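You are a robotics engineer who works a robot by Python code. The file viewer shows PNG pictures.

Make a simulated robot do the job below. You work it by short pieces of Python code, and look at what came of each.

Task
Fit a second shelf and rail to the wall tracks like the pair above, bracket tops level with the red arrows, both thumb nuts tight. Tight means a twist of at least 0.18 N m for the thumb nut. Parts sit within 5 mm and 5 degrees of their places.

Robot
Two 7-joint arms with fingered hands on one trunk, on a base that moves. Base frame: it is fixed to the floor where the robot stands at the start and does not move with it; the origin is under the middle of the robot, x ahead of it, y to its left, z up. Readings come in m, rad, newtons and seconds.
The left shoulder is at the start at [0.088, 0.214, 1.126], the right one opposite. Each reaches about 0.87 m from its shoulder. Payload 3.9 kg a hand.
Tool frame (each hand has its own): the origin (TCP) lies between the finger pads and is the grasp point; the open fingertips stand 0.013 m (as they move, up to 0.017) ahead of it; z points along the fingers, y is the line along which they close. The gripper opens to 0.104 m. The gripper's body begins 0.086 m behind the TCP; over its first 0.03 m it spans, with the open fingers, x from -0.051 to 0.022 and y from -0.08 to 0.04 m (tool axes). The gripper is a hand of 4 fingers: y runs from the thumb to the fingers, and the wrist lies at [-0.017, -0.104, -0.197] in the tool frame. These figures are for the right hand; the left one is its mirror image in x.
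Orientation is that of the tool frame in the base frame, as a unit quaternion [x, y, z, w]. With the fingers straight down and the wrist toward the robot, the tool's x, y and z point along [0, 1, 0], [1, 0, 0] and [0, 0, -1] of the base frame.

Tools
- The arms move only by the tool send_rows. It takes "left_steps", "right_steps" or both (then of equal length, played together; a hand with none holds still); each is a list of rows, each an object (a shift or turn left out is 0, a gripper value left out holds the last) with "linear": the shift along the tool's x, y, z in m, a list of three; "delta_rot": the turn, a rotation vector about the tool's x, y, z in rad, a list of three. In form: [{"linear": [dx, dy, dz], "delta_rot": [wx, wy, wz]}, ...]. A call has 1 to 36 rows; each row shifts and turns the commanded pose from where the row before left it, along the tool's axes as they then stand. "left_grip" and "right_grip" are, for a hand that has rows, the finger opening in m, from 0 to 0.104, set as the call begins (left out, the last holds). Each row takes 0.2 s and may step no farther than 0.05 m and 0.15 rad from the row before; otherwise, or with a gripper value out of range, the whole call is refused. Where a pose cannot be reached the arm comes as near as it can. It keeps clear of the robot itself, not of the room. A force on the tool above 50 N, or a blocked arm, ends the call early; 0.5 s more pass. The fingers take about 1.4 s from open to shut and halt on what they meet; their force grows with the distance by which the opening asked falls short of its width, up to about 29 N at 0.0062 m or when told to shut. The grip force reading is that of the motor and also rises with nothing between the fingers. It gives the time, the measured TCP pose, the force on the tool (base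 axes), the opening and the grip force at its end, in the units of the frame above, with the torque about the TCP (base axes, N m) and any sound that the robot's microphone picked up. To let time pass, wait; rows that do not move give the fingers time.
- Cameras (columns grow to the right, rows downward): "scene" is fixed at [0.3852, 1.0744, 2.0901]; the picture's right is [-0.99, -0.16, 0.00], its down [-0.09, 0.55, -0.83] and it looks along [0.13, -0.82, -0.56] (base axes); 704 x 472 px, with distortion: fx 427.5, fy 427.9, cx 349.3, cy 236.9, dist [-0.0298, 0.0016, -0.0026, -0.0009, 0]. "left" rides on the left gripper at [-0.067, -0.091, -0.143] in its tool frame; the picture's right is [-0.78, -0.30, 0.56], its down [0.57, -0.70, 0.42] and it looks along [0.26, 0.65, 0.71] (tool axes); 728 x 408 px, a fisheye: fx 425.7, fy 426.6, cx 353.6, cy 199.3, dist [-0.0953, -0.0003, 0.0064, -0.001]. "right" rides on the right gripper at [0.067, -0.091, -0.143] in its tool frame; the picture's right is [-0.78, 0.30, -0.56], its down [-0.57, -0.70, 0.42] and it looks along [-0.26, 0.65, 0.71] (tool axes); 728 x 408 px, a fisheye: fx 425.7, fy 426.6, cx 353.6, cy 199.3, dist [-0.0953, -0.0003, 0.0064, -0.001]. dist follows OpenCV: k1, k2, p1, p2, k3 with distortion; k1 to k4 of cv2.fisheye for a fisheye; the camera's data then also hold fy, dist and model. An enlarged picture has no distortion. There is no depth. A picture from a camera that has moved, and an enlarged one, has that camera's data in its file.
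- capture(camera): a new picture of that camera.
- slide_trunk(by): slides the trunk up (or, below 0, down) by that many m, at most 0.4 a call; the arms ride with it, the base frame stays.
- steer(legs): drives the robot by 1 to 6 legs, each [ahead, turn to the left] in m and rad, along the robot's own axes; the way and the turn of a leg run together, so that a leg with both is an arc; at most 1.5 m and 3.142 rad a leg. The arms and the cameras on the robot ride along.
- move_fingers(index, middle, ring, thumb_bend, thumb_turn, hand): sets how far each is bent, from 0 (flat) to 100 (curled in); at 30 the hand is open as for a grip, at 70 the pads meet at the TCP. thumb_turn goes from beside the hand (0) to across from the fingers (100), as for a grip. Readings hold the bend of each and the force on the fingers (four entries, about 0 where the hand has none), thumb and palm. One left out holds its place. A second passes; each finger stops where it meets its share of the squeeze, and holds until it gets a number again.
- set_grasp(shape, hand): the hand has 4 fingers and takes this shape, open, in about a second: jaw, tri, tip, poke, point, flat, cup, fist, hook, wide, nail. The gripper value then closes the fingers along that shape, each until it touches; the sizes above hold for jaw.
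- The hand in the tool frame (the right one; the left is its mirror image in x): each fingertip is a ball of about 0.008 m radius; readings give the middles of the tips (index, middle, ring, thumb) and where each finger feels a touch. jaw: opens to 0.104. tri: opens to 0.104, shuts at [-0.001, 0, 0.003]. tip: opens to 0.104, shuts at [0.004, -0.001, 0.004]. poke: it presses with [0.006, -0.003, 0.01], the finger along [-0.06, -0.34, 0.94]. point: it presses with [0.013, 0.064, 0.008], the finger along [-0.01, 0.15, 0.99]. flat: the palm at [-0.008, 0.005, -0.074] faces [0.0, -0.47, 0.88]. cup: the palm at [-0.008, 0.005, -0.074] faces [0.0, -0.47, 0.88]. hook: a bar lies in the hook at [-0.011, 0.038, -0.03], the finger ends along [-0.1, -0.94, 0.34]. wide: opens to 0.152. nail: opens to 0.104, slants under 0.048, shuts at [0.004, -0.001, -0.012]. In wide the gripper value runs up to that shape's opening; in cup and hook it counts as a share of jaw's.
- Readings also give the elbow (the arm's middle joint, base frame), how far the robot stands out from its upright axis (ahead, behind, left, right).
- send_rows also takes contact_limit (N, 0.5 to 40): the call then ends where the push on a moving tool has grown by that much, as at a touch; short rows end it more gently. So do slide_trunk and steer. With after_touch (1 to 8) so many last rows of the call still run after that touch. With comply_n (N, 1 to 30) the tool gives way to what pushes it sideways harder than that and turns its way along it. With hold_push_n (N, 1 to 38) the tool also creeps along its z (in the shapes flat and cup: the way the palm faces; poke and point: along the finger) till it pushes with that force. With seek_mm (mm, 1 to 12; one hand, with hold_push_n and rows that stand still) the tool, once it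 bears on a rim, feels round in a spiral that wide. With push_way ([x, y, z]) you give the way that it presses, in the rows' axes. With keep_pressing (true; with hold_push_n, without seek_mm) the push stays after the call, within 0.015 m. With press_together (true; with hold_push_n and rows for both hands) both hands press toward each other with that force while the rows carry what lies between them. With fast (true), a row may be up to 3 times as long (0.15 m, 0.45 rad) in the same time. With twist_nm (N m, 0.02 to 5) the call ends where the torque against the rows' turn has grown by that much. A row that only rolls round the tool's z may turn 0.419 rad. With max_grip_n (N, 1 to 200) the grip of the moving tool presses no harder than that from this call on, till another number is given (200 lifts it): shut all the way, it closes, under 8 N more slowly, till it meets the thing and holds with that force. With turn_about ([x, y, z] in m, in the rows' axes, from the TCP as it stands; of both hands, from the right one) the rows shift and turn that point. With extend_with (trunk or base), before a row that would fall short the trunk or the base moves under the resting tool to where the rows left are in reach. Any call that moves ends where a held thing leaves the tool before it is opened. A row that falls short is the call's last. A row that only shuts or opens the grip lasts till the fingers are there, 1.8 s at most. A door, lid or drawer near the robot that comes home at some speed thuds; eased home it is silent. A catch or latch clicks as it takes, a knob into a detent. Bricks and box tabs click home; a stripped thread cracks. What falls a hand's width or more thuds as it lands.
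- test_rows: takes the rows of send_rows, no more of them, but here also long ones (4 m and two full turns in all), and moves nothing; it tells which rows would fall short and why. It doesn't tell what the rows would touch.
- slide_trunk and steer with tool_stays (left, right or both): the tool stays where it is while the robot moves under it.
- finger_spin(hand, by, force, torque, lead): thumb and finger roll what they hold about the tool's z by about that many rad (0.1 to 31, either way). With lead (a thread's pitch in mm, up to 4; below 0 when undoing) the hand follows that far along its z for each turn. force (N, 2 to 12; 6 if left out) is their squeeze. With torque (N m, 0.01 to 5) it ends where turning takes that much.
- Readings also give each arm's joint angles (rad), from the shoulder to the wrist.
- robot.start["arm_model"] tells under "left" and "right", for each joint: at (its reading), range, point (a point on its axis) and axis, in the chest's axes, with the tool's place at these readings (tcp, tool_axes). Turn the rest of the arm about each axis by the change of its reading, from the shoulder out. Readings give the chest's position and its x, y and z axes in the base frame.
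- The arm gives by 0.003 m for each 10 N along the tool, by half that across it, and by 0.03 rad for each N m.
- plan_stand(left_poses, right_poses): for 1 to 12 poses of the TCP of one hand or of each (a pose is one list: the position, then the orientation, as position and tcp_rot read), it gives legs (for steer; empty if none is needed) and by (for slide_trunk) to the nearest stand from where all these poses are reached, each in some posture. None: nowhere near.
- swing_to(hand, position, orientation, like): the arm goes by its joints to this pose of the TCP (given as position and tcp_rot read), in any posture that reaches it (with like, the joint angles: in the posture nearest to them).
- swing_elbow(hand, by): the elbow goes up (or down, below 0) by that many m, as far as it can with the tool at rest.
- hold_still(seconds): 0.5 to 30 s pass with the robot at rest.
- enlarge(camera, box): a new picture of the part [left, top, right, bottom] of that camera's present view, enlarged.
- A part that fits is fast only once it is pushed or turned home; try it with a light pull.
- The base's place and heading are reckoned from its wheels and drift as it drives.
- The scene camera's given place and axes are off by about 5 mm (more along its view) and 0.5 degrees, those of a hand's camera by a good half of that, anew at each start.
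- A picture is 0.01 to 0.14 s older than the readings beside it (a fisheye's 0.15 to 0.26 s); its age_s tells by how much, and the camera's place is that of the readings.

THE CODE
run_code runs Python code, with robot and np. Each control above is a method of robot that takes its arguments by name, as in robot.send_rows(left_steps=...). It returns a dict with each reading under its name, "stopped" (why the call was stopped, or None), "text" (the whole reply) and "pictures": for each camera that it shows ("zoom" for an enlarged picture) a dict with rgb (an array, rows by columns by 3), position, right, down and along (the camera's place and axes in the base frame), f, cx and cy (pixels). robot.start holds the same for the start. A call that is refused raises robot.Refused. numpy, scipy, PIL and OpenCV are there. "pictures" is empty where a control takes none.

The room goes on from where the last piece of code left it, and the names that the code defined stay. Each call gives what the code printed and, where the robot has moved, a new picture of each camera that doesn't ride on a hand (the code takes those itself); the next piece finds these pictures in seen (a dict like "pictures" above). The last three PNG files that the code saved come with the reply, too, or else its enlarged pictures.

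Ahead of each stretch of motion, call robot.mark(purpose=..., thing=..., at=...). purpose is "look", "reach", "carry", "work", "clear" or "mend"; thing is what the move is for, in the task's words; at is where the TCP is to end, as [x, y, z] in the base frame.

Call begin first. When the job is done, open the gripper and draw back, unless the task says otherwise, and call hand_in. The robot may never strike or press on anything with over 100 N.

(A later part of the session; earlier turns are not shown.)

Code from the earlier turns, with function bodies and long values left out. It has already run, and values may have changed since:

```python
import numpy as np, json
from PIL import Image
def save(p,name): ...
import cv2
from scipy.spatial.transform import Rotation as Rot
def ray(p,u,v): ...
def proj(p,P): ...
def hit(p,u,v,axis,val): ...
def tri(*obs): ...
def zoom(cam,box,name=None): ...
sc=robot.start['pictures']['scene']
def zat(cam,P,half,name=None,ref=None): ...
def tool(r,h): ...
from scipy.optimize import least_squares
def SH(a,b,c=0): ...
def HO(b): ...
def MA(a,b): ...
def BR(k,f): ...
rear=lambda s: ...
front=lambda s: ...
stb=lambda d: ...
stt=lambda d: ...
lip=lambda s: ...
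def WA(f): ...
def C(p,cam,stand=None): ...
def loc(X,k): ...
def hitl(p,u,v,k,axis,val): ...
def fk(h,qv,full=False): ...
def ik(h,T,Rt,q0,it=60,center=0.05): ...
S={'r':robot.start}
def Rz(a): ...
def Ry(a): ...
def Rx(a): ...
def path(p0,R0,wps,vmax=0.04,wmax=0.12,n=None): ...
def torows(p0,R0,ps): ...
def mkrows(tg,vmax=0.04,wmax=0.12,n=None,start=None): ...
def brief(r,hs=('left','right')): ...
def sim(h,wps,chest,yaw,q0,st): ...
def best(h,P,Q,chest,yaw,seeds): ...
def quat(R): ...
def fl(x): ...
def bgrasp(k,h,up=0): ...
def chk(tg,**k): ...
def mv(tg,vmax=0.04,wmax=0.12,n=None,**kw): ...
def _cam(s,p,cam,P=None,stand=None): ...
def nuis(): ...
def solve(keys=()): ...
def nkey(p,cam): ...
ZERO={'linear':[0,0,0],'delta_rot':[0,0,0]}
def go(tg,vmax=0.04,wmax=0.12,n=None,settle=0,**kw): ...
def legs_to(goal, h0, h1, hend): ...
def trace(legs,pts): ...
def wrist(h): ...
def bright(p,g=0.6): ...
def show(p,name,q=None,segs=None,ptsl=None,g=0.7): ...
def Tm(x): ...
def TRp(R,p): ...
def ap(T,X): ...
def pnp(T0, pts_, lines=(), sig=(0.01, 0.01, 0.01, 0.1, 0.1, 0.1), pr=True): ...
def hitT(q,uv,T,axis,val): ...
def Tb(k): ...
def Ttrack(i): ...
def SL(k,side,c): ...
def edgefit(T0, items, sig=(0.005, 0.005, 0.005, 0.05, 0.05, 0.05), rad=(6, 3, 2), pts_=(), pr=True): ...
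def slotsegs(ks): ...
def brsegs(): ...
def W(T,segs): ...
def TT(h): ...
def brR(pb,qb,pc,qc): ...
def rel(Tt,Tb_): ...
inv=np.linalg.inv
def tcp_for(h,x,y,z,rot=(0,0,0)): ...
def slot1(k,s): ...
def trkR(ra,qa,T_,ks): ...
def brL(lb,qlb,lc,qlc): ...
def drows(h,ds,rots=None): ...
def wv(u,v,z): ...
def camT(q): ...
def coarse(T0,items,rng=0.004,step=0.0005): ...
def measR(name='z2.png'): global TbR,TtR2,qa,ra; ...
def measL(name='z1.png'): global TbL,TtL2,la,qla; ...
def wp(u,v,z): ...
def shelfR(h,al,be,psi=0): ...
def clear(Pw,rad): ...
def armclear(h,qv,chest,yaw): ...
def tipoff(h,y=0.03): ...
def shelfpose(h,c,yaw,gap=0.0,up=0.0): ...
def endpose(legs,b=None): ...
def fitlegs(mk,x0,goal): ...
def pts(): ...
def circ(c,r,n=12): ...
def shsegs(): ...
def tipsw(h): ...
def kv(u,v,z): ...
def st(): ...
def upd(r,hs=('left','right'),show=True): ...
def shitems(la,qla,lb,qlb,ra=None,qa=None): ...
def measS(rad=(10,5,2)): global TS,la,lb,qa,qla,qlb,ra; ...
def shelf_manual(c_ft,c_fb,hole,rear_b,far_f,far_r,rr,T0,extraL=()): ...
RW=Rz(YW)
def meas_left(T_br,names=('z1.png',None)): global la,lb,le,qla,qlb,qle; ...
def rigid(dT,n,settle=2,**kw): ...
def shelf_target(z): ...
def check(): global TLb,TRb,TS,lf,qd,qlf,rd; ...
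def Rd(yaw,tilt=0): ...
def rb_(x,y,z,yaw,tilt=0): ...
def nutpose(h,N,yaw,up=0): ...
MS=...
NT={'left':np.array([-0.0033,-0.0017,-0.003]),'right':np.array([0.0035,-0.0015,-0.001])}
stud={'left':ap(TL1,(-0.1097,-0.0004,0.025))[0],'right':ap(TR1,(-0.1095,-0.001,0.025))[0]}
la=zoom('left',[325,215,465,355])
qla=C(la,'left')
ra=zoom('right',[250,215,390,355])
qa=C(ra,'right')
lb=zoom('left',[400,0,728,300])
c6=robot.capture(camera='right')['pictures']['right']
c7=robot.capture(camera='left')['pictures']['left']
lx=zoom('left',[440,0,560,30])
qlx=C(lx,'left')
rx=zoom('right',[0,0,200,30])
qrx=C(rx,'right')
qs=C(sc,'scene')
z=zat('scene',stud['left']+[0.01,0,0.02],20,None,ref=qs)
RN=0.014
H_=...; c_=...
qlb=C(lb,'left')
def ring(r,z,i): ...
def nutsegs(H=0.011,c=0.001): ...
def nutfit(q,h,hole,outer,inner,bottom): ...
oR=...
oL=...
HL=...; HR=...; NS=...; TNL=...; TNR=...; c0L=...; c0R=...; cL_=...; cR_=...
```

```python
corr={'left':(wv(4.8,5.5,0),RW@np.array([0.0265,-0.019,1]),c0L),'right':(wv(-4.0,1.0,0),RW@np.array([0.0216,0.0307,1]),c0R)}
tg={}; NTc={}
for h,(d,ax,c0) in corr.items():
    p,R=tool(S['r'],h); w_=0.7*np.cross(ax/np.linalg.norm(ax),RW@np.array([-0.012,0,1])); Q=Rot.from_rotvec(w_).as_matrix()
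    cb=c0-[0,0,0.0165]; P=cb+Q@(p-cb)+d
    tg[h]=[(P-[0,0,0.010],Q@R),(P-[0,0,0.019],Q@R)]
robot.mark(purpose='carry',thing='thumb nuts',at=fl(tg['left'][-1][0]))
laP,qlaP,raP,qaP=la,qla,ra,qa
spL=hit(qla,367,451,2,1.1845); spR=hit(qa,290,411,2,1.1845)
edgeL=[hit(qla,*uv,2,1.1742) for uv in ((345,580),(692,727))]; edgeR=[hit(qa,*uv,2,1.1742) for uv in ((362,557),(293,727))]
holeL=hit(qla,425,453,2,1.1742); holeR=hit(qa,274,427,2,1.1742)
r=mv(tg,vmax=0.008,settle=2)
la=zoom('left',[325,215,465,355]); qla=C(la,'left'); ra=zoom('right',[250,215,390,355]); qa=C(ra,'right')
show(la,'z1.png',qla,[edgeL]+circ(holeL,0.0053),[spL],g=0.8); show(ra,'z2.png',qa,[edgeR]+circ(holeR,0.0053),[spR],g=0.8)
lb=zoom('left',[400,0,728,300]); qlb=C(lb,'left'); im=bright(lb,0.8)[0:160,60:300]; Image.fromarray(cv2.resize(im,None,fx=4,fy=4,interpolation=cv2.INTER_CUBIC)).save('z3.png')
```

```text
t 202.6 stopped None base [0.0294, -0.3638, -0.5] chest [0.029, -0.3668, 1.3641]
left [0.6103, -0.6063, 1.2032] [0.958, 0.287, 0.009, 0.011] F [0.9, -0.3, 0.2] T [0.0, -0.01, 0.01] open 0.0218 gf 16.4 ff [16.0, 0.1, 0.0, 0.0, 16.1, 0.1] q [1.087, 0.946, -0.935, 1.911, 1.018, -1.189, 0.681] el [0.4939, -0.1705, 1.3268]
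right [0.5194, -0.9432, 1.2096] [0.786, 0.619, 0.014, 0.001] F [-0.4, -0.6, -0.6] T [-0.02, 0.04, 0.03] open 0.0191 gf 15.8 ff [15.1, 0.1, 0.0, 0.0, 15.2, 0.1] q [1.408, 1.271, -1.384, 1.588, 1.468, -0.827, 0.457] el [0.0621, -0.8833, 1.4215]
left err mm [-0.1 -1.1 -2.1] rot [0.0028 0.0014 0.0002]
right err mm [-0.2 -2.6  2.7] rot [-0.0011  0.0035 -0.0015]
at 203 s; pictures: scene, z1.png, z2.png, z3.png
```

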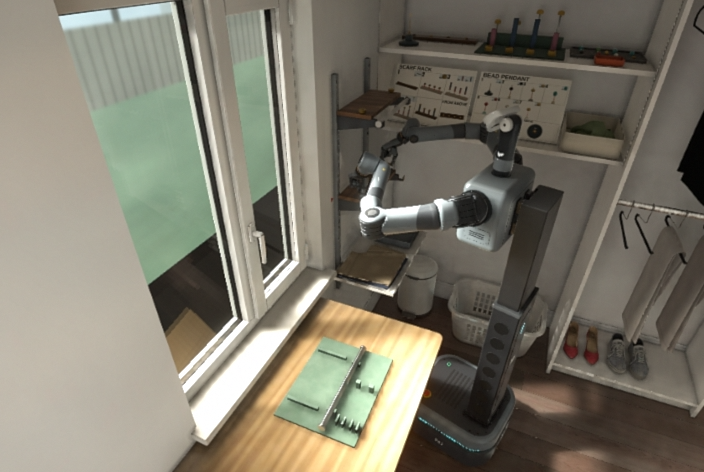

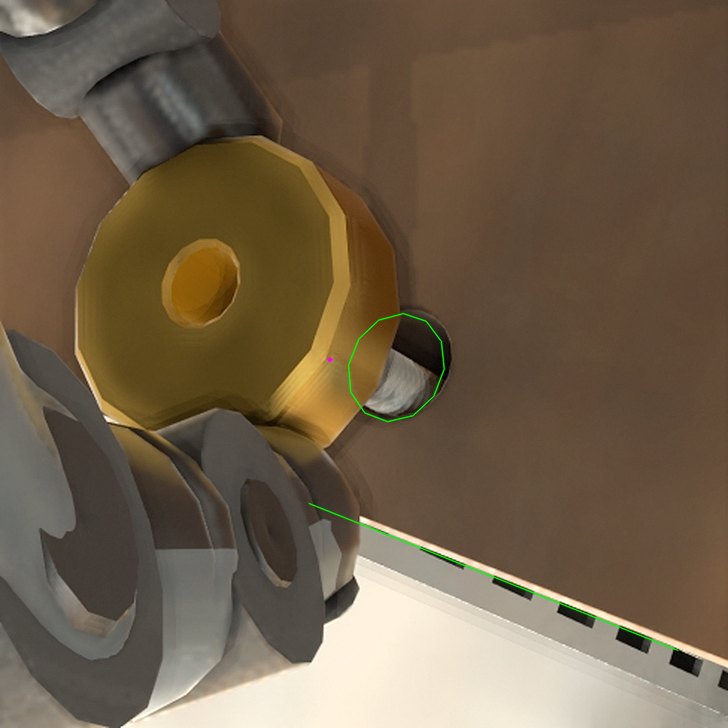

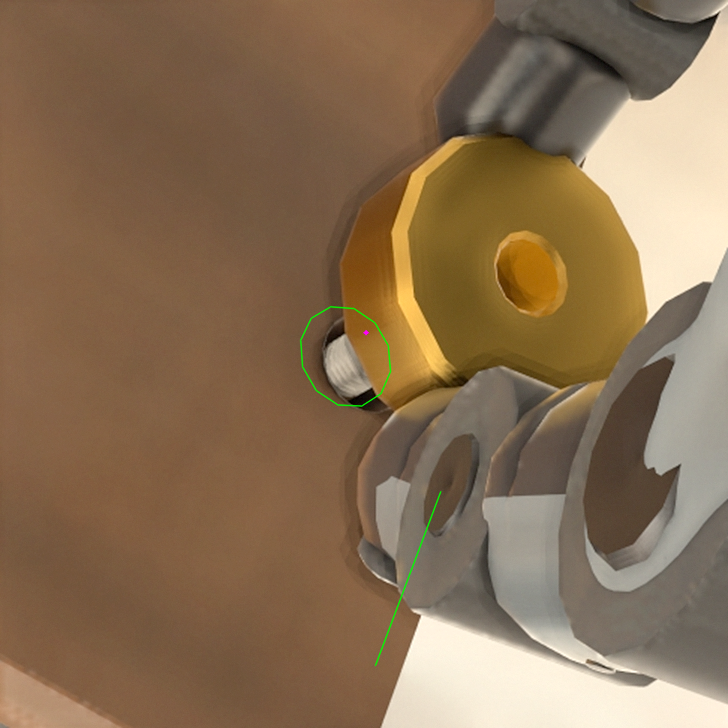

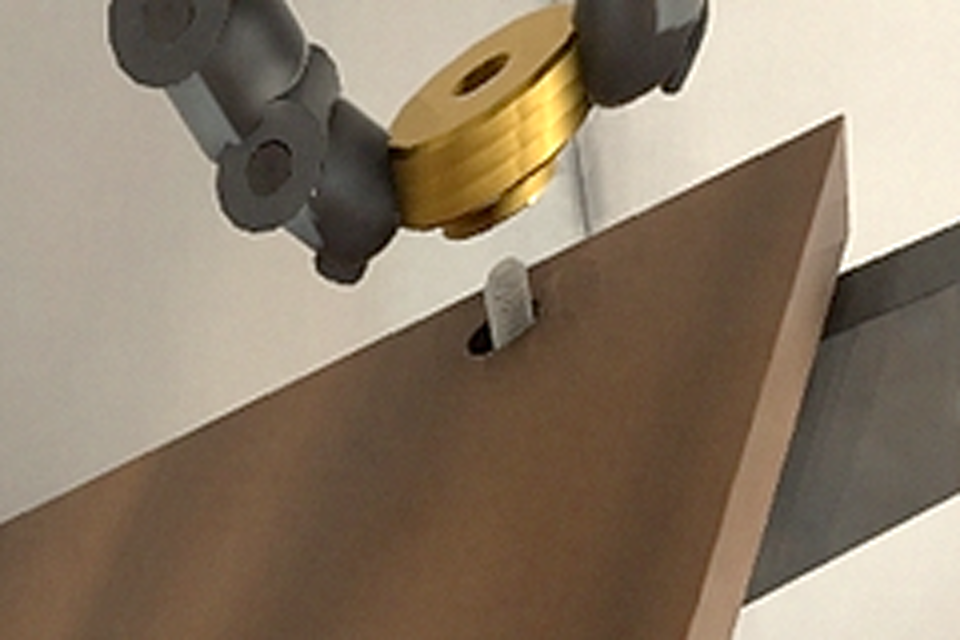

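```python
def movedcam(q,dT):
    q2=dict(q); T=dT@camT(q); q2.update(position=T[:3,3],right=T[:3,0],down=T[:3,1],along=T[:3,2]); return q2
res_={}
for h,q,qP,hole,sp,uvh,uvn,uvnP,c0 in (('left',qla,qlaP,holeL,spL,(404,363),(201,282),(196,285),c0L),('right',qa,qaP,holeR,spR,(368,366),(531,272),(531,269),c0R)):
    c0=c0-[0,0,0.0007]; dist=np.linalg.norm(c0-qP['position'])
    o,d=ray(q,*uvn); nut=o+d*dist
    for nm,dz in (('cmd',0.019),('read',qP['position'][2]-q['position'][2])):
        zn=c0[2]-dz; zh=nut[2]-(zn-1.1742)
        hh=hit(q,*uvh,2,zh); s_=hh+(sp-hole)
        print(h,nm,round(dz,4),'stud - nut top (W mm)',(RW.T@(s_-nut)*1e3).round(1))
o,d=ray(qa,531,272); 
nR,e=tri((qlb,180.9,18.3),(qa,531,272)); hR,e2=tri((qlb,185.6,82.3),(qa,368,366)); print(e,e2,'cross: stud - nut',RW.T@(hR+(spR-holeR)-nR)*1e3)
# u only, from the side view
vR=loc(spR,'W')[1]
print('side view',hitl(qlb,186.4,66.6,'W',1,vR)-hitl(qlb,180.9,18.3,'W',1,vR))
```

```text
left cmd 0.019 stud - nut top (W mm) [  0.3  -0.4 -23. ]
left read 0.0213 stud - nut top (W mm) [ -1.2  -0.1 -20.7]
right cmd 0.019 stud - nut top (W mm) [ -0.3   1.4 -22.8]
right read 0.0177 stud - nut top (W mm) [  0.4   0.9 -24.1]
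[0.0012, 0.0012] [0.0006, 0.0006] cross: stud - nut [  0.9118   0.9334 -24.0097]
side view [ 0.0014 -0.     -0.0247]
at 203 s; pictures: none, as the robot has not moved
```

```python
for h,c in (('left',(-0.4,-0.3)),('right',(0.7,1.0))):
    robot.mark(purpose='carry',thing='thumb nut',at=fl(tool(S['r'],h)[0]-[0,0,0.008]))
    p0=tool(S['r'],h)[0]
    d=[wv(c[0],c[1],-2)]+[wv(0,0,-1.5)]*7
    r=upd(robot.send_rows(**{h+'_steps':drows(h,d)},contact_limit=2.5),(h,))
    print(h,'moved',RW.T@(tool(r,h)[0]-p0)*1e3)
r=upd(robot.hold_still(seconds=0.5),show=False); print(r['left_mean force'],r['right_mean force'],r['left_position'],r['right_position'])
def look():
    global la,qla,ra,qa,lb,qlb
    la=zoom('left',[325,215,465,355]); qla=C(la,'left'); ra=zoom('right',[250,215,390,355]); qa=C(ra,'right')
    show(la,'z1.png',g=0.8); show(ra,'z2.png',g=0.8)
    lb=zoom('left',[400,0,728,300]); qlb=C(lb,'left'); im=bright(lb,0.8)[0:160,60:300]; Image.fromarray(cv2.resize(im,None,fx=4,fy=4,interpolation=cv2.INTER_CUBIC)).save('z3.png')
look()
```

```text
t 204.9 stopped stopped in row 8 (left hand): the force on the tool changed by as much as was asked; the commanded pose now lies on the row's line, as far along as the tool got base [0.0293, -0.3638, -0.5] chest [0.0284, -0.3666, 1.3641]
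left [0.6097, -0.6057, 1.193] [0.958, 0.288, 0.008, 0.01] F [-1.5, 0.4, 0.3] T [0.05, 0.0, 0.0] open 0.0221 gf 16.0 ff [15.0, 0.1, 0.1, 0.0, 16.1, 0.1] q [1.068, 0.939, -0.948, 1.909, 0.993, -1.173, 0.688] el [0.4952, -0.1684, 1.3206]
{'stopped in row 8 (left hand)': "the force on the tool changed by as much as was asked; the commanded pose now lies on the row's line, as far along as the tool got"}
left moved [ -0.7243   0.442  -10.2   ]
t 206.7 stopped None base [0.0294, -0.3638, -0.5] chest [0.0283, -0.3665, 1.3642]
right [0.5215, -0.9412, 1.199] [0.786, 0.619, 0.015, 0.002] F [0.0, 0.1, 1.3] T [-0.03, 0.0, -0.01] open 0.019 gf 15.9 ff [15.9, 0.0, 0.1, 0.1, 15.0, 0.0] q [1.391, 1.26, -1.389, 1.587, 1.449, -0.808, 0.468] el [0.067, -0.8834, 1.4183]
right moved [  2.1035   2.3612 -10.7   ]
[-2.34, 0.15, 0.17] [0.91, -0.08, 1.17] [0.6099, -0.6054, 1.193] [0.5214, -0.9411, 1.1988]
at 207 s; pictures: scene, z1.png, z2.png, z3.png
```

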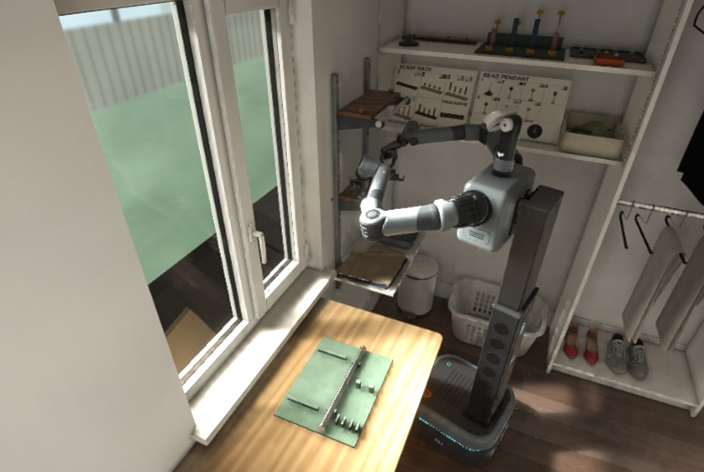

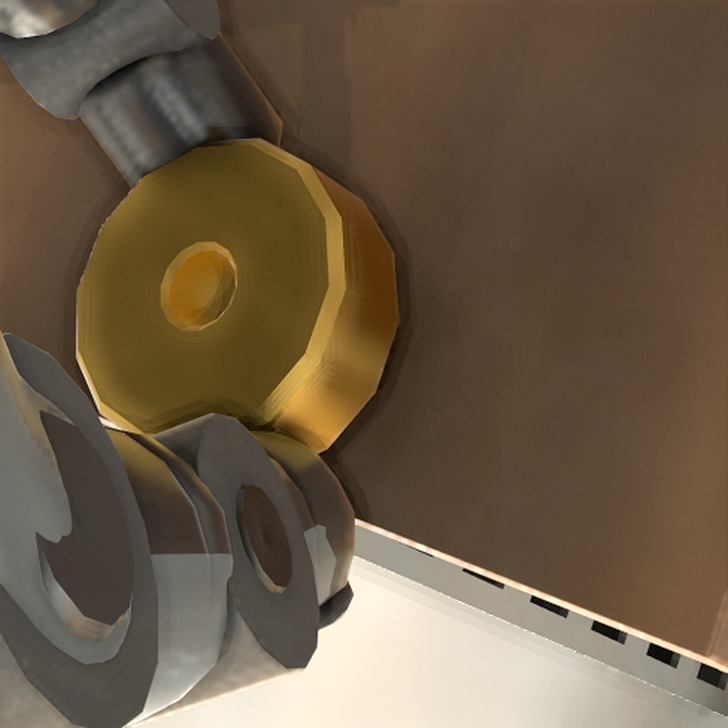

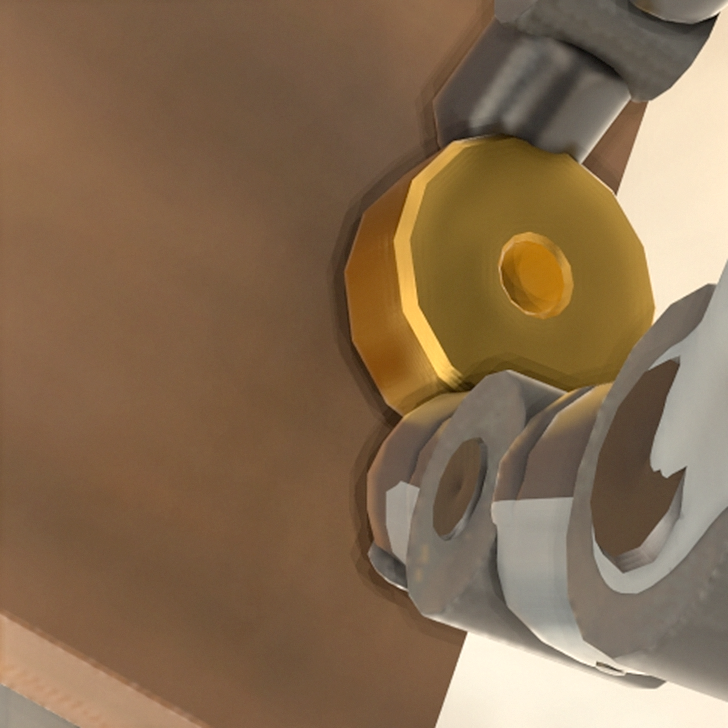

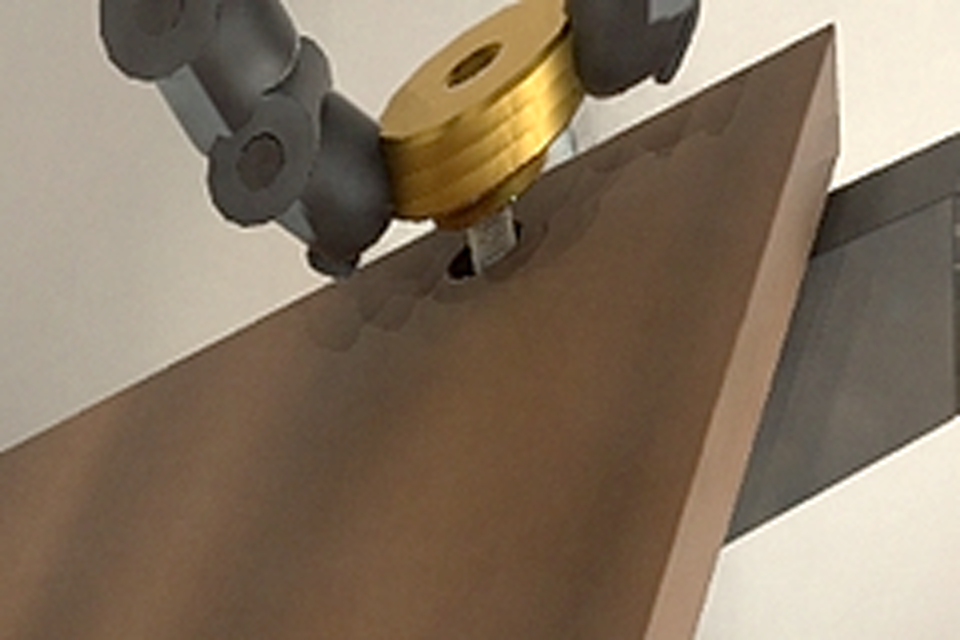

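```python
h='left'; robot.mark(purpose='work',thing='left thumb nut',at=fl(tool(S['r'],h)[0]-[0,0,0.008]))
d=[np.array([-0.0007,0,-0.0007])]+[wv(0,0,-0.8)]*3
r=upd(robot.send_rows(left_steps=drows(h,d)+[ZERO]*2,contact_limit=3.5),(h,)); print(r.get('left_mean force'))
r=upd(robot.finger_spin(hand='left',by=6.3,force=6,lead=1.0,torque=0.25),(h,)); print(r['text'][-900:])
upd(robot.hold_still(seconds=0.5),show=False); look()
```

```text
t 208.8 stopped stopped in row 5 (left hand): the force on the tool changed by as much as was asked; the commanded pose now lies on the row's line, as far along as the tool got base [0.0294, -0.3638, -0.5] chest [0.0289, -0.3665, 1.3641]
left [0.6097, -0.6058, 1.1927] [0.958, 0.288, 0.009, 0.011] F [-1.5, 1.2, 1.1] T [0.01, 0.03, 0.02] open 0.0221 gf 15.9 ff [14.6, 0.1, 0.0, 0.1, 16.2, 0.1] q [1.068, 0.939, -0.948, 1.911, 0.991, -1.175, 0.688] el [0.4946, -0.1678, 1.3207]
{'stopped in row 5 (left hand)': "the force on the tool changed by as much as was asked; the commanded pose now lies on the row's line, as far along as the tool got"}
None
t 214.9 stopped the arm was blocked (hand on something outside); the commanded pose is now the measured one base [0.0293, -0.3638, -0.498] chest [0.026, -0.3646, 1.3644]
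left [0.6064, -0.6103, 1.1929] [0.866, -0.5, 0.015, 0.005] F [-1.0, -0.8, -0.2] T [-0.04, 0.07, 0.07] open 0.0228 gf 5.6 ff [5.5, 0.0, 0.1, 0.0, 5.0, 0.1] q [1.309, 0.569, -0.801, 1.065, 1.864, -1.705, -1.356] el [0.4898, -0.292, 1.3451]
{'the left wrist leant on something, up to 25 N': '', 'stops so far': 1, 'fingers rolled': 1.1, 'strokes': 2}
r_force: 15.4
right_shape: tip
right_bend: [64.0, 100.0, 100.0, 62.0, 100.0]
right_finger forces: [16.8, 0.0, 0.1, 0.0, 16.2, 0.1]
right_fingertips: [[0.0079, 0.0169, 0.0049], [-0.0109, -0.0022, -0.057], [-0.0294, -0.004, -0.0639], [-0.0005, -0.0195, 0.0024]]
right_touch: [[0.0081, 0.0113, 0.0033], -, -, [0.0015, -0.0143, 0.0025]]
right_joint angles: [1.389, 1.26, -1.389, 1.585, 1.449, -0.808, 0.466]
right_elbow: [0.0651, -0.882, 1.4207]
the left wrist leant on something, up to 25 N
trunk travel left (down, up): [-0.817, 0.123]
robot x, y, heading: [0.0293, -0.3638, -0.498]
stands out: [0.754, 0.238, 0.368, 0.511]
chest position: [0.026, -0.3646, 1.3644]
chest axes: [[0.8786, -0.4775, 0.0012], [0.4775, 0.8786, 0.0002], [-0.0011, 0.0004, 1.0]]
stops so far: 1
stopped: the arm was blocked (hand on something outside); the commanded pose is now the measured one
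fingers rolled: 1.1
strokes: 2
{'the left wrist leant on something, up to 7 N': '', 'stops so far': 1}
at 215 s; pictures: scene, z1.png, z2.png, z3.png
```

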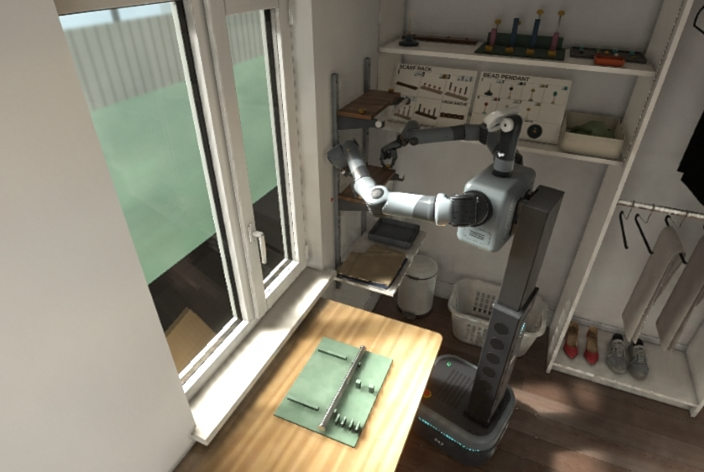

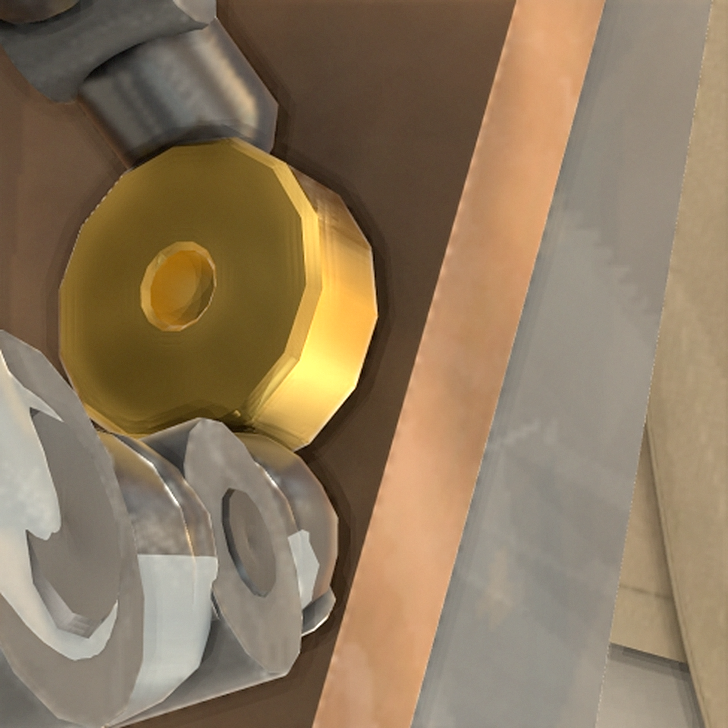

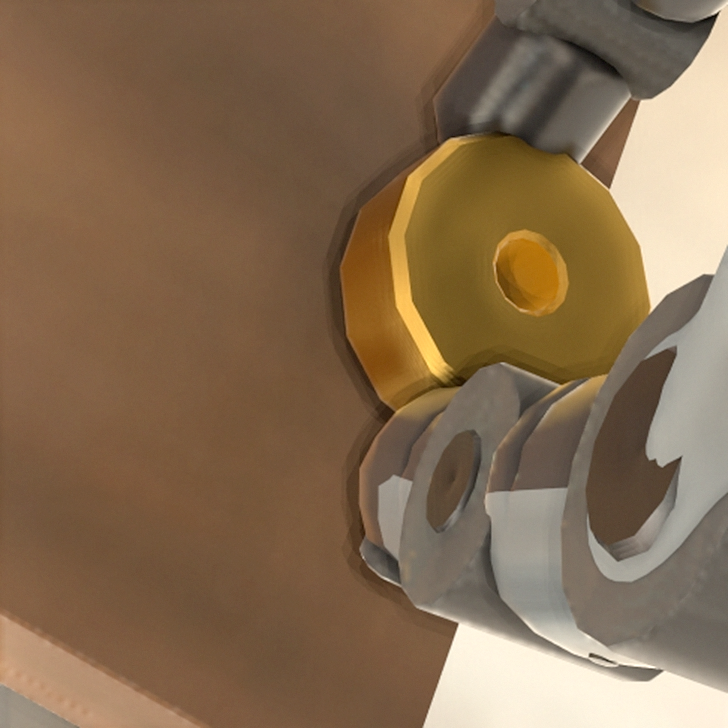

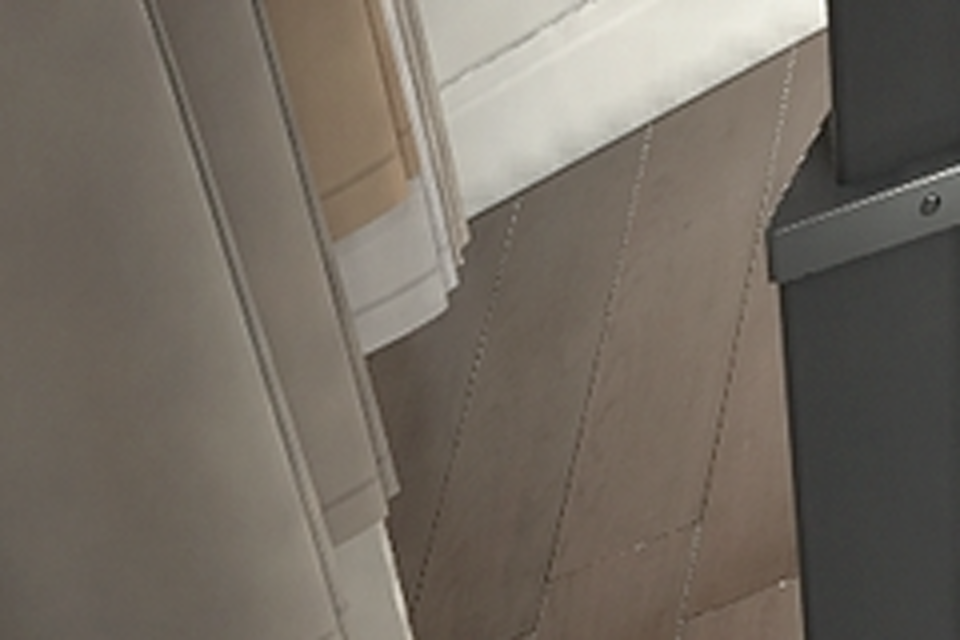

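```python
print(S['r'].get('left_touch'),S['r']['left_fingertips'])
AX={'left':np.array([-0.0037,-0.0012,0.0]),'right':np.array([0.0043,-0.0012,0.0])}
def roll(a,n): return [{'linear':[0,0,0],'delta_rot':[0,0,float(a/n)]}]*n
def yawW(h): R=tool(S['r'],h)[1]; return float(np.arctan2(*(RW.T@R[:,1])[[1,0]]))
robot.mark(purpose='mend',thing='left thumb nut',at=fl(tool(S['r'],'left')[0]))
r=upd(robot.send_rows(left_steps=roll(-0.4,3)+[ZERO]*2,left_grip=0.036,turn_about=fl(AX['left'])),('left',)); print(yawW('left'),r['left_fingertips'])
la=zoom('left',[310,200,480,370]); qla=C(la,'left'); show(la,'z1.png',g=0.8)
z=zoom('scene',[310,70,420,230],'z2.png')
c7=robot.capture(camera='left')['pictures']['left']; show(c7,'l.png')
```

```text
[[-0.0067, 0.0126, 0.004], None, None, [0.0017, -0.013, 0.0016]] [[-0.0087, 0.0175, 0.0036], [0.0117, -0.0031, -0.057], [0.0301, -0.0041, -0.0645], [0.0029, -0.0184, 0.0028]]
t 216.9 stopped None base [0.0293, -0.3638, -0.498] chest [0.0291, -0.3661, 1.3648]
left [0.6104, -0.6109, 1.1926] [0.947, -0.32, 0.015, 0.008] F [0.1, 0.4, 0.4] T [-0.01, -0.02, 0.02] open 0.0367 gf 0.1 ff [0.0, 0.0, 0.1, 0.0, 0.1, 0.0] q [1.189, 0.712, -0.773, 1.351, 1.785, -1.454, -0.935] el [0.4987, -0.2382, 1.3275]
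{'stops so far': 1}
-1.9851158355795244 [[-0.0086, 0.0258, 0.0043], [0.0105, -0.004, -0.0465], [0.0299, -0.0064, -0.0551], [0.0002, -0.0268, 0.0031]]
at 217 s; pictures: scene, z1.png, z2.png, l.png
```

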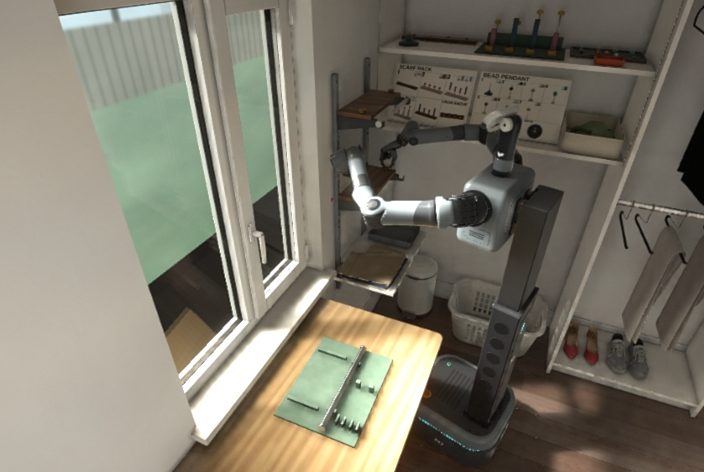

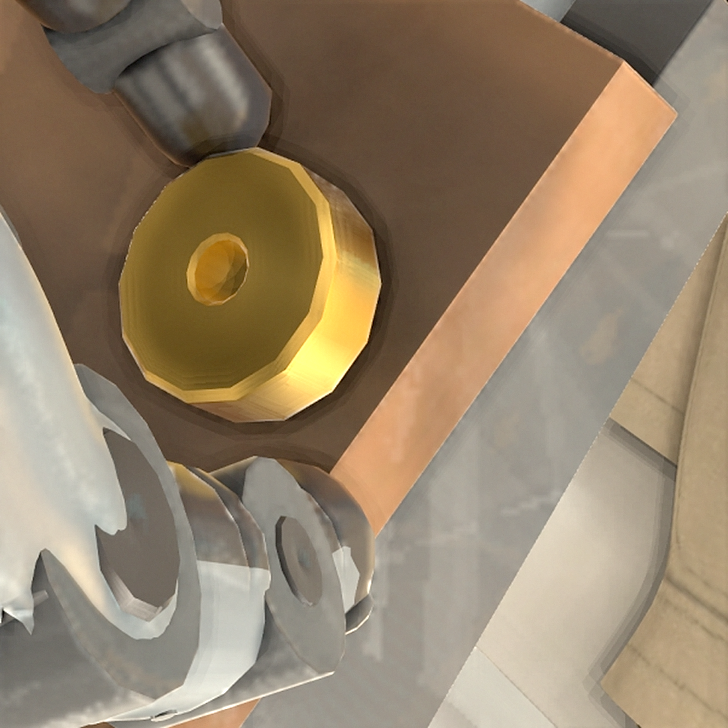

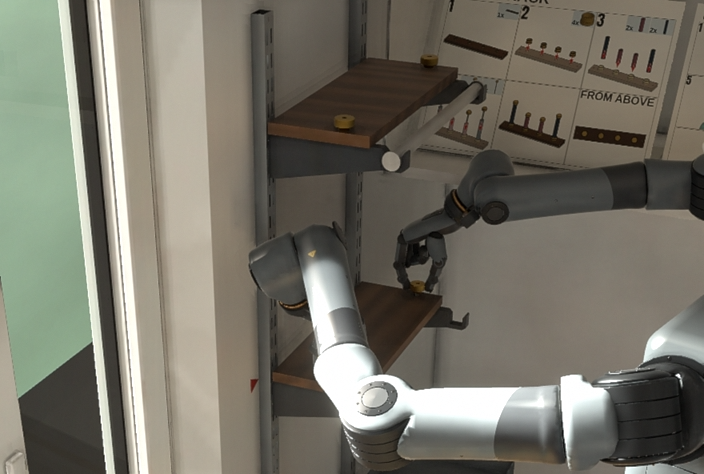

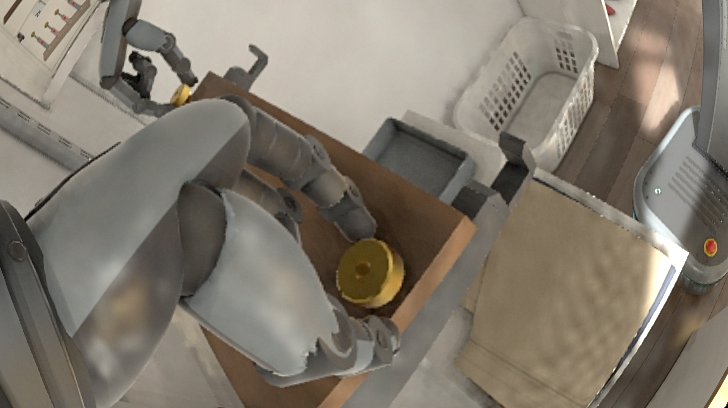

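```python
Mct={'left':np.mean([M for M in MS['left']],0),'right':np.mean([M for M in MS['right']],0)}
def nut_tool(h,p,uv,zt):
    # nut's top centre in the tool frame, by the fixed camera mount
    d=np.array([(uv[0]-p['cx'])/p['f'],(uv[1]-p['cy'])/p['f'],1.]); d=Mct[h][:3,:3]@d; o=Mct[h][:3,3]
    return o+d*(zt-o[2])/d[2]
REF={'left':nut_tool('left',laP,(199,286),-0.002),'right':nut_tool('right',raP,(531,272),0.0)}
off=nut_tool('left',la,(218,269),-0.002)-REF['left']; print(REF,off)
def prof(a,step=0.3):
    n=int(np.ceil(abs(a)/step))+1; w=np.ones(n); w[0]=w[-1]=0.5
    return [{'linear':[0,0,0],'delta_rot':[0,0,float(a*x/w.sum())]} for x in w]
rows=[{'linear':fl([off[0],off[1],0]),'delta_rot':[0,0,0]}]+prof(-(0.7-yawW('left')))
print(robot.test_rows(left_steps=rows,turn_about=fl(AX['left']))['text'])
```

```text
{'left': array([-0.0059, -0.0002, -0.002 ]), 'right': array([ 0.0016, -0.0005,  0.    ])} [-0.0002  0.0025  0.    ]
every row is in reach
left fingertips at the last pose, as now bent (base frame): [[0.633, -0.601, 1.188], [0.596, -0.595, 1.238], [0.584, -0.579, 1.246], [0.581, -0.617, 1.188]]
at 217 s; pictures: scene
```

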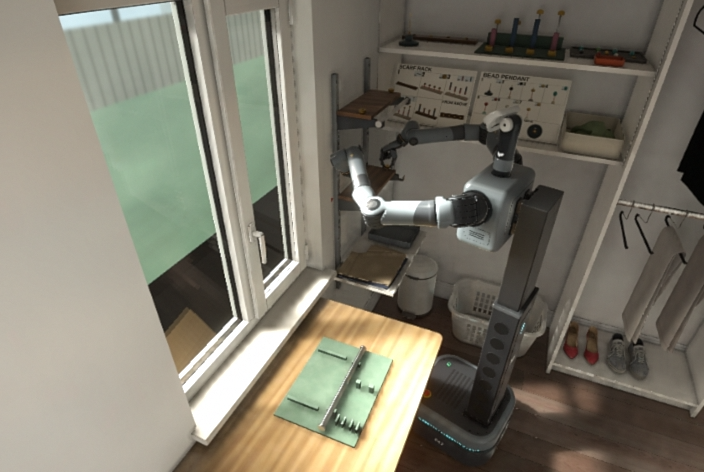

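```python
print(AX, REF)
print(rows)
print(yawW('left'),yawW('right'))
print({k:v for k,v in S['r'].items() if k not in ('pictures','text')})
```

```text
{'left': array([-0.0037, -0.0012,  0.    ]), 'right': array([ 0.0043, -0.0012,  0.    ])} {'left': array([-0.0059, -0.0002, -0.002 ]), 'right': array([ 0.0016, -0.0005,  0.    ])}
[{'linear': [-0.00017541575498247752, 0.0025205984828070016, 0.0], 'delta_rot': [0, 0, 0]}, {'linear': [0, 0, 0], 'delta_rot': [0, 0, -0.14917310197664024]}, {'linear': [0, 0, 0], 'delta_rot': [0, 0, -0.2983462039532805]}, {'linear': [0, 0, 0], 'delta_rot': [0, 0, -0.2983462039532805]}, {'linear': [0, 0, 0], 'delta_rot': [0, 0, -0.2983462039532805]}, {'linear': [0, 0, 0], 'delta_rot': [0, 0, -0.2983462039532805]}, {'linear': [0, 0, 0], 'delta_rot': [0, 0, -0.2983462039532805]}, {'linear': [0, 0, 0], 'delta_rot': [0, 0, -0.2983462039532805]}, {'linear': [0, 0, 0], 'delta_rot': [0, 0, -0.2983462039532805]}, {'linear': [0, 0, 0], 'delta_rot': [0, 0, -0.2983462039532805]}, {'linear': [0, 0, 0], 'delta_rot': [0, 0, -0.14917310197664024]}]
-1.9851158355795244 0.0019292161961291486
{'stopped': None, 'clock': 216.9, 'left_position': [0.6104, -0.6109, 1.1926], 'left_tcp_rot': [0.947, -0.32, 0.015, 0.008], 'left_wrist_force': [0.1, 0.4, 0.4], 'left_ft_torque': [-0.01, -0.02, 0.02], 'left_opening': 0.0367, 'left_gripper_force': 0.1, 'left_shape': 'tip', 'left_bend': [56.0, 93.0, 95.0, 56.0, 100.0], 'left_finger forces': [0.0, 0.0, 0.1, 0.0, 0.1, 0.0], 'left_fingertips': [[-0.0086, 0.0258, 0.0043], [0.0105, -0.004, -0.0465], [0.0299, -0.0064, -0.0551], [0.0002, -0.0268, 0.0031]], 'left_joint angles': [1.189, 0.712, -0.773, 1.351, 1.785, -1.454, -0.935], 'left_elbow': [0.4987, -0.2382, 1.3275], 'right_position': [0.5215, -0.942, 1.1971], 'right_tcp_rot':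 [0.785, 0.619, 0.014, 0.001], 'right_wrist_force': [0.3, -0.1, -0.8], 'right_ft_torque': [0.02, 0.0, -0.03], 'right_opening': 0.0187, 'right_gripper_force': 15.6, 'right_shape': 'tip', 'right_bend': [64.0, 100.0, 100.0, 62.0, 100.0], 'right_finger forces': [16.3, 0.0, 0.0, 0.0, 16.2, 0.1], 'right_fingertips': [[0.0079, 0.0169, 0.0049], [-0.0109, -0.0022, -0.057], [-0.0294, -0.004, -0.0639], [-0.0005, -0.0195, 0.0024]], 'right_joint angles': [1.389, 1.26, -1.389, 1.583, 1.45, -0.808, 0.466], 'right_elbow': [0.0651, -0.882, 1.4207], 'trunk travel left (down, up)': [-0.817, 0.123], 'robot x, y, heading': [0.0293, -0.3638, -0.498], 'stands out': [0.755, 0.238, 0.415, 0.511], 'chest position': [0.0291, -0.3661, 1.3648], 'chest axes': [[0.8786, -0.4775, -0.0001], [0.4775, 0.8786, 0.0], [0.0001, -0.0001, 1.0]], 'arm_model': {'left': {'at': [2.03959, 0.76829, -0.70267, 1.02922, 1.19625, -2.0101, 0.60895], 'range': [[-1.15192, 2.96706], [-0.40143, 2.56563], [-2.56563, 2.56563], [0.03491, 2.51327], [-2.86234, 2.86234], [-2.00713, 2.00713], [-3.00197, 3.00197]], 'point': [[0.0698, 0.1536, 0.0001], [0.0882, 0.2143, 0.0286], [0.1572, 0.2414, 0.0736], [0.3158, 0.281, 0.1966], [0.3742, 0.2448, 0.2863], [0.4806, 0.1755, 0.4898], [0.5137, 0.1755, 0.4459]], 'axis': [[0.0, -0.9554, -0.2954], [-0.452, -0.2636, 0.8522], [-0.796, -0.3121, -0.5187], [0.5994, -0.5262, -0.6032], [-0.3377, 0.517, -0.7866], [-0.4561, -0.8209, -0.3437], [-0.6016, -0.0001, 0.7988]], 'slides': [False, False, False, False, False, False, False], 'tcp': [0.585, 0.1587, 0.2932], 'tool_axes': [[-0.001, 1.0, -0.0006], [1.0, 0.001, -0.0003], [-0.0003, -0.0006, -1.0]]}, 'right': {'at': [-0.15499, 1.05627, 0.54611, 2.42234, 1.13254, -1.62351, 0.47647], 'range': [[-1.15192, 2.96706], [-0.40143, 2.56563], [-2.56563, 2.56563],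 [0.03491, 2.51327], [-2.86234, 2.86234], [-2.00713, 2.00713], [-3.00197, 3.00197]], 'point': [[0.0698, -0.1534, 0.0001], [0.0667, -0.2229, 0.0003], [0.0569, -0.2982, -0.0416], [0.061, -0.4827, -0.1299], [0.1528, -0.4564, -0.0694], [0.3322, -0.4049, 0.0812], [0.3653, -0.4049, 0.0372]], 'axis': [[0.0, -0.9553, 0.2956], [-0.988, 0.0457, 0.1474], [-0.1123, -0.868, -0.4837], [-0.4227, -0.3988, 0.8138], [0.6769, 0.4581, 0.5761], [0.3662, -0.8886, 0.2762], [0.602, -0.0001, -0.7985]], 'slides': [False, False, False, False, False, False, False], 'tcp': [0.4367, -0.3882, -0.1154], 'tool_axes': [[0.0001, 1.0, -0.0001], [1.0, -0.0001, 0.0002], [0.0002, -0.0001, -1.0]]}}, 'right hand out of reach, approached as far as the arm can': 'row 10 (row 10: joint 1, 2 at its end (1 is at the shoulder); short by 0.026 m and 0.017 rad)', "right joints allow a turn about the tool's z of": [2.094, -1.047], "left joints allow a turn about the tool's z of": [0.873, -4.014], 'stopped in row 9 (left hand)': "the force on the tool changed by as much as was asked; the commanded pose now lies on the row's line, as far along as the tool got", 'stopped in row 10 (right hand)': "the force on the tool changed by as much as was asked; the commanded pose now lies on the row's line, as far along as the tool got", 'cut short': 'leg 3', 'stopped in row 8 (left hand)': "the force on the tool changed by as much as was asked; the commanded pose now lies on the row's line, as far along as the tool got", 'stopped in row 5 (left hand)': "the force on the tool changed by as much as was asked; the commanded pose now lies on the row's line, as far along as the tool got", 'the left wrist leant on something, up to 25 N': '', 'stops so far': 1, 'fingers rolled': 1.1, 'strokes': 2, 'the left wrist leant on something, up to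 7 N': '', 'left_mean force': [0.13, -0.17, 0.24], 'right_mean force': [-0.31, -0.23, -0.35], 'right_touch': [[0.0078, 0.0123, 0.0039], None, None, [0.0013, -0.0138, 0.0031]]}
at 217 s; pictures: none, as the robot has not moved
```

```python
look()
for h in ('left','right'):
    print(h, loc(tool(S['r'],h)[0],'W'), tool(S['r'],h)[0])
print(stud, spL, spR)
```

```text
left [-0.1235 -0.0016  0.0331] [ 0.6104 -0.6109  1.1926]
right [-0.132  -0.3444  0.0376] [ 0.5215 -0.942   1.1971]
{'left': array([ 0.6033, -0.6096,  1.1845]), 'right': array([ 0.5251, -0.9397,  1.1859])} [ 0.6045 -0.609   1.1845] [ 0.5227 -0.9379  1.1845]
at 217 s; pictures: z1.png, z2.png, z3.png
```

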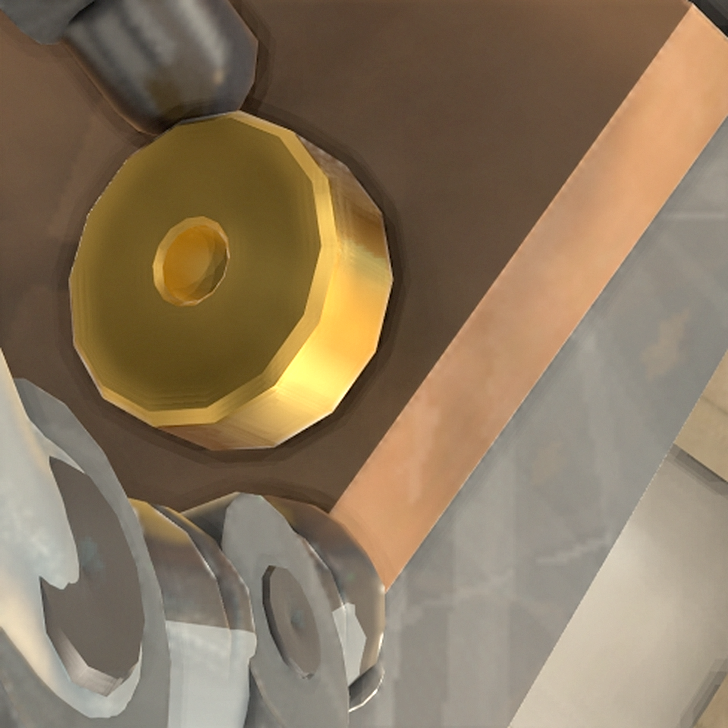

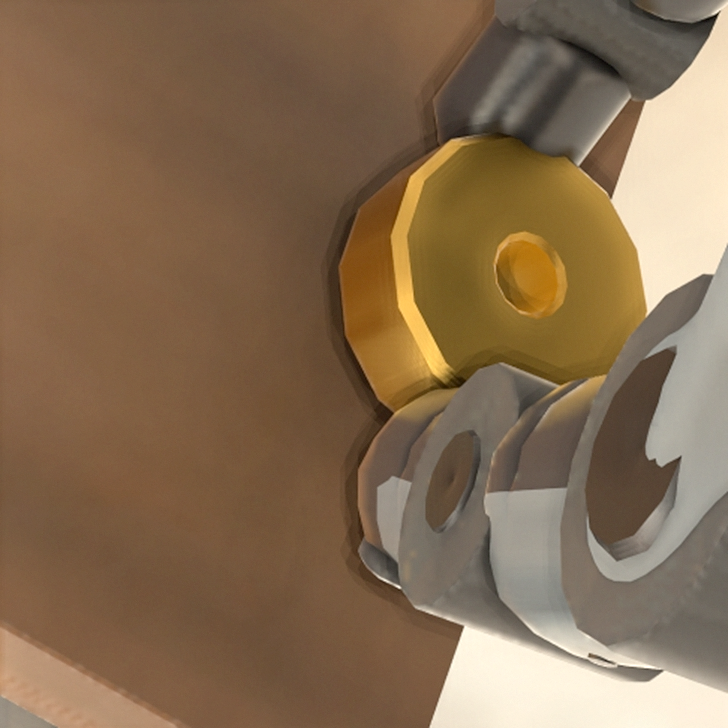

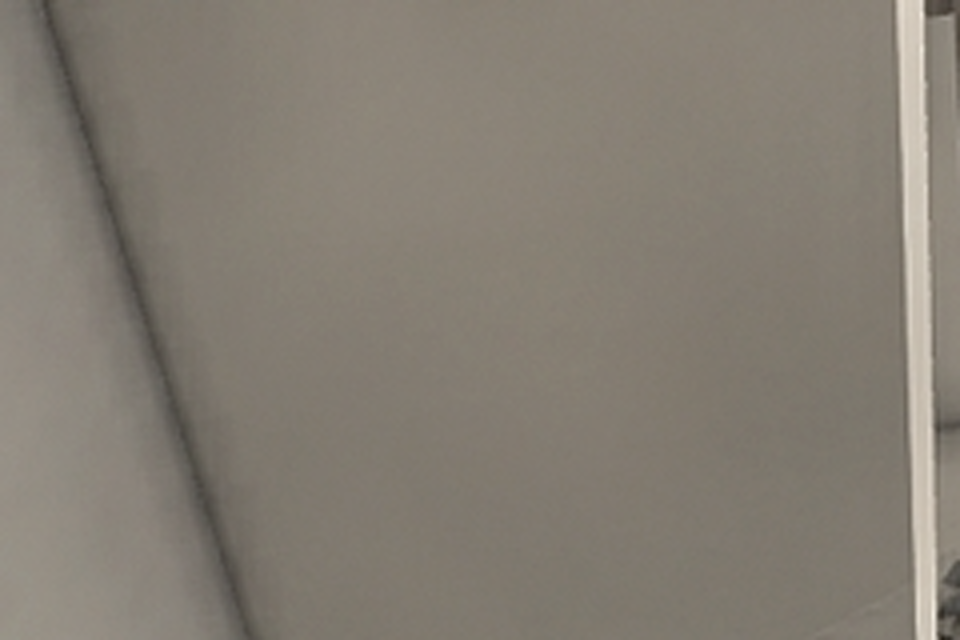

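```python
pl=robot.capture(camera='left')['pictures']['left']; ql=C(pl,'left')
uv=proj(ql,[spR])[0]; print(uv)
save(pl,'z1.png')
b=[uv[0]-45,uv[1]-45,uv[0]+45,uv[1]+45]
b=[max(0,b[0]),max(0,b[1]),min(728,b[2]),min(408,b[3])]
zb=zoom('left',b); show(zb,'z2.png',g=0.8)
sc=robot.capture(camera='scene')['pictures']['scene']; save(sc,'z3.png')
```

```text
[184.8503 101.7142]
at 217 s; pictures: z1.png, z2.png, z3.png
```

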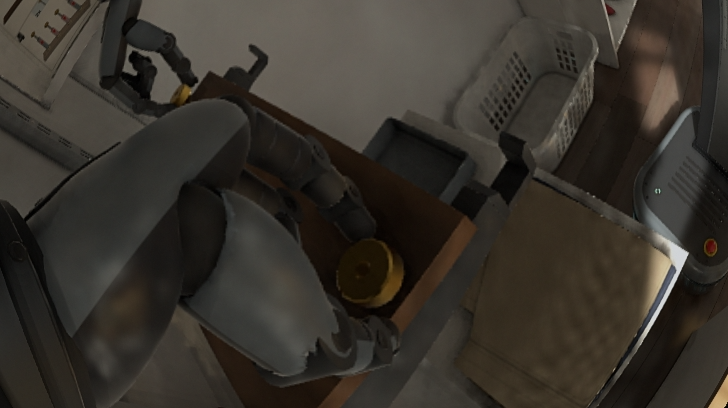

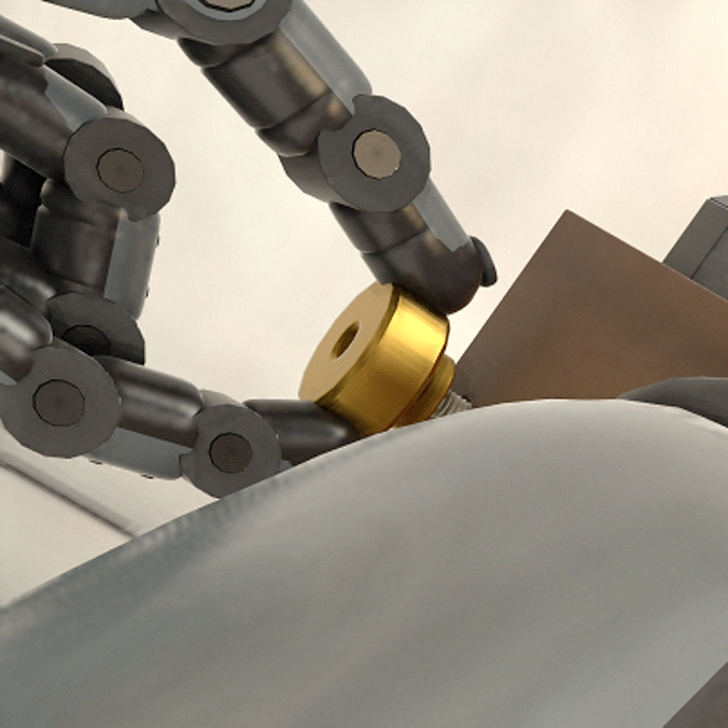

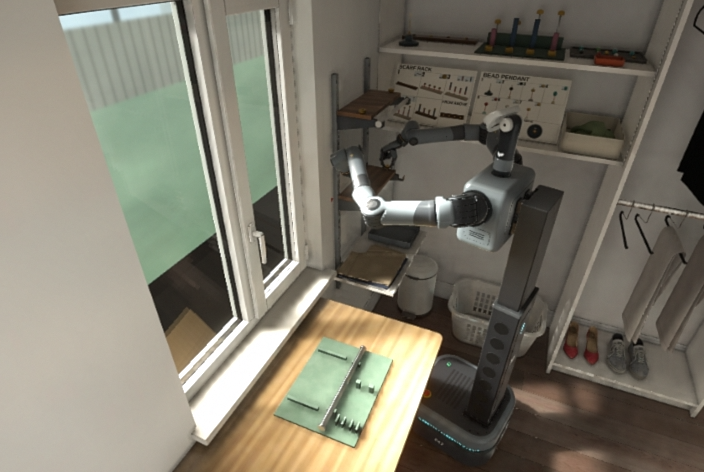

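```python
robot.mark(purpose='work',thing='left thumb nut',at=fl(tool(S['r'],'left')[0]))
r=upd(robot.send_rows(left_steps=rows+[ZERO],turn_about=fl(AX['left'])))
print(yawW('left'),yawW('right'))
look()
```

```text
t 220.3 stopped None base [0.0293, -0.3638, -0.498] chest [0.0289, -0.366, 1.3648]
left [0.6042, -0.6046, 1.1908] [0.523, 0.852, -0.005, 0.017] F [0.1, 0.0, 0.0] T [0.01, -0.01, 0.03] open 0.0362 gf 0.0 ff [0.0, 0.0, 0.1, 0.0, 0.0, 0.0] q [1.281, 0.583, -1.122, 1.656, 0.822, -2.014, 2.101] el [0.4909, -0.2858, 1.3305]
right [0.5214, -0.9416, 1.1981] [0.785, 0.619, 0.015, 0.002] F [0.0, 0.9, -1.1] T [0.01, 0.0, 0.01] open 0.0176 gf 15.7 ff [15.8, 0.0, 0.0, 0.1, 15.9, 0.0] q [1.391, 1.26, -1.389, 1.583, 1.449, -0.808, 0.466] el [0.0651, -0.882, 1.4207]
{'stops so far': 1}
0.7073729156872774 0.0018964452018716729
at 220 s; pictures: scene, z1.png, z2.png, z3.png
```

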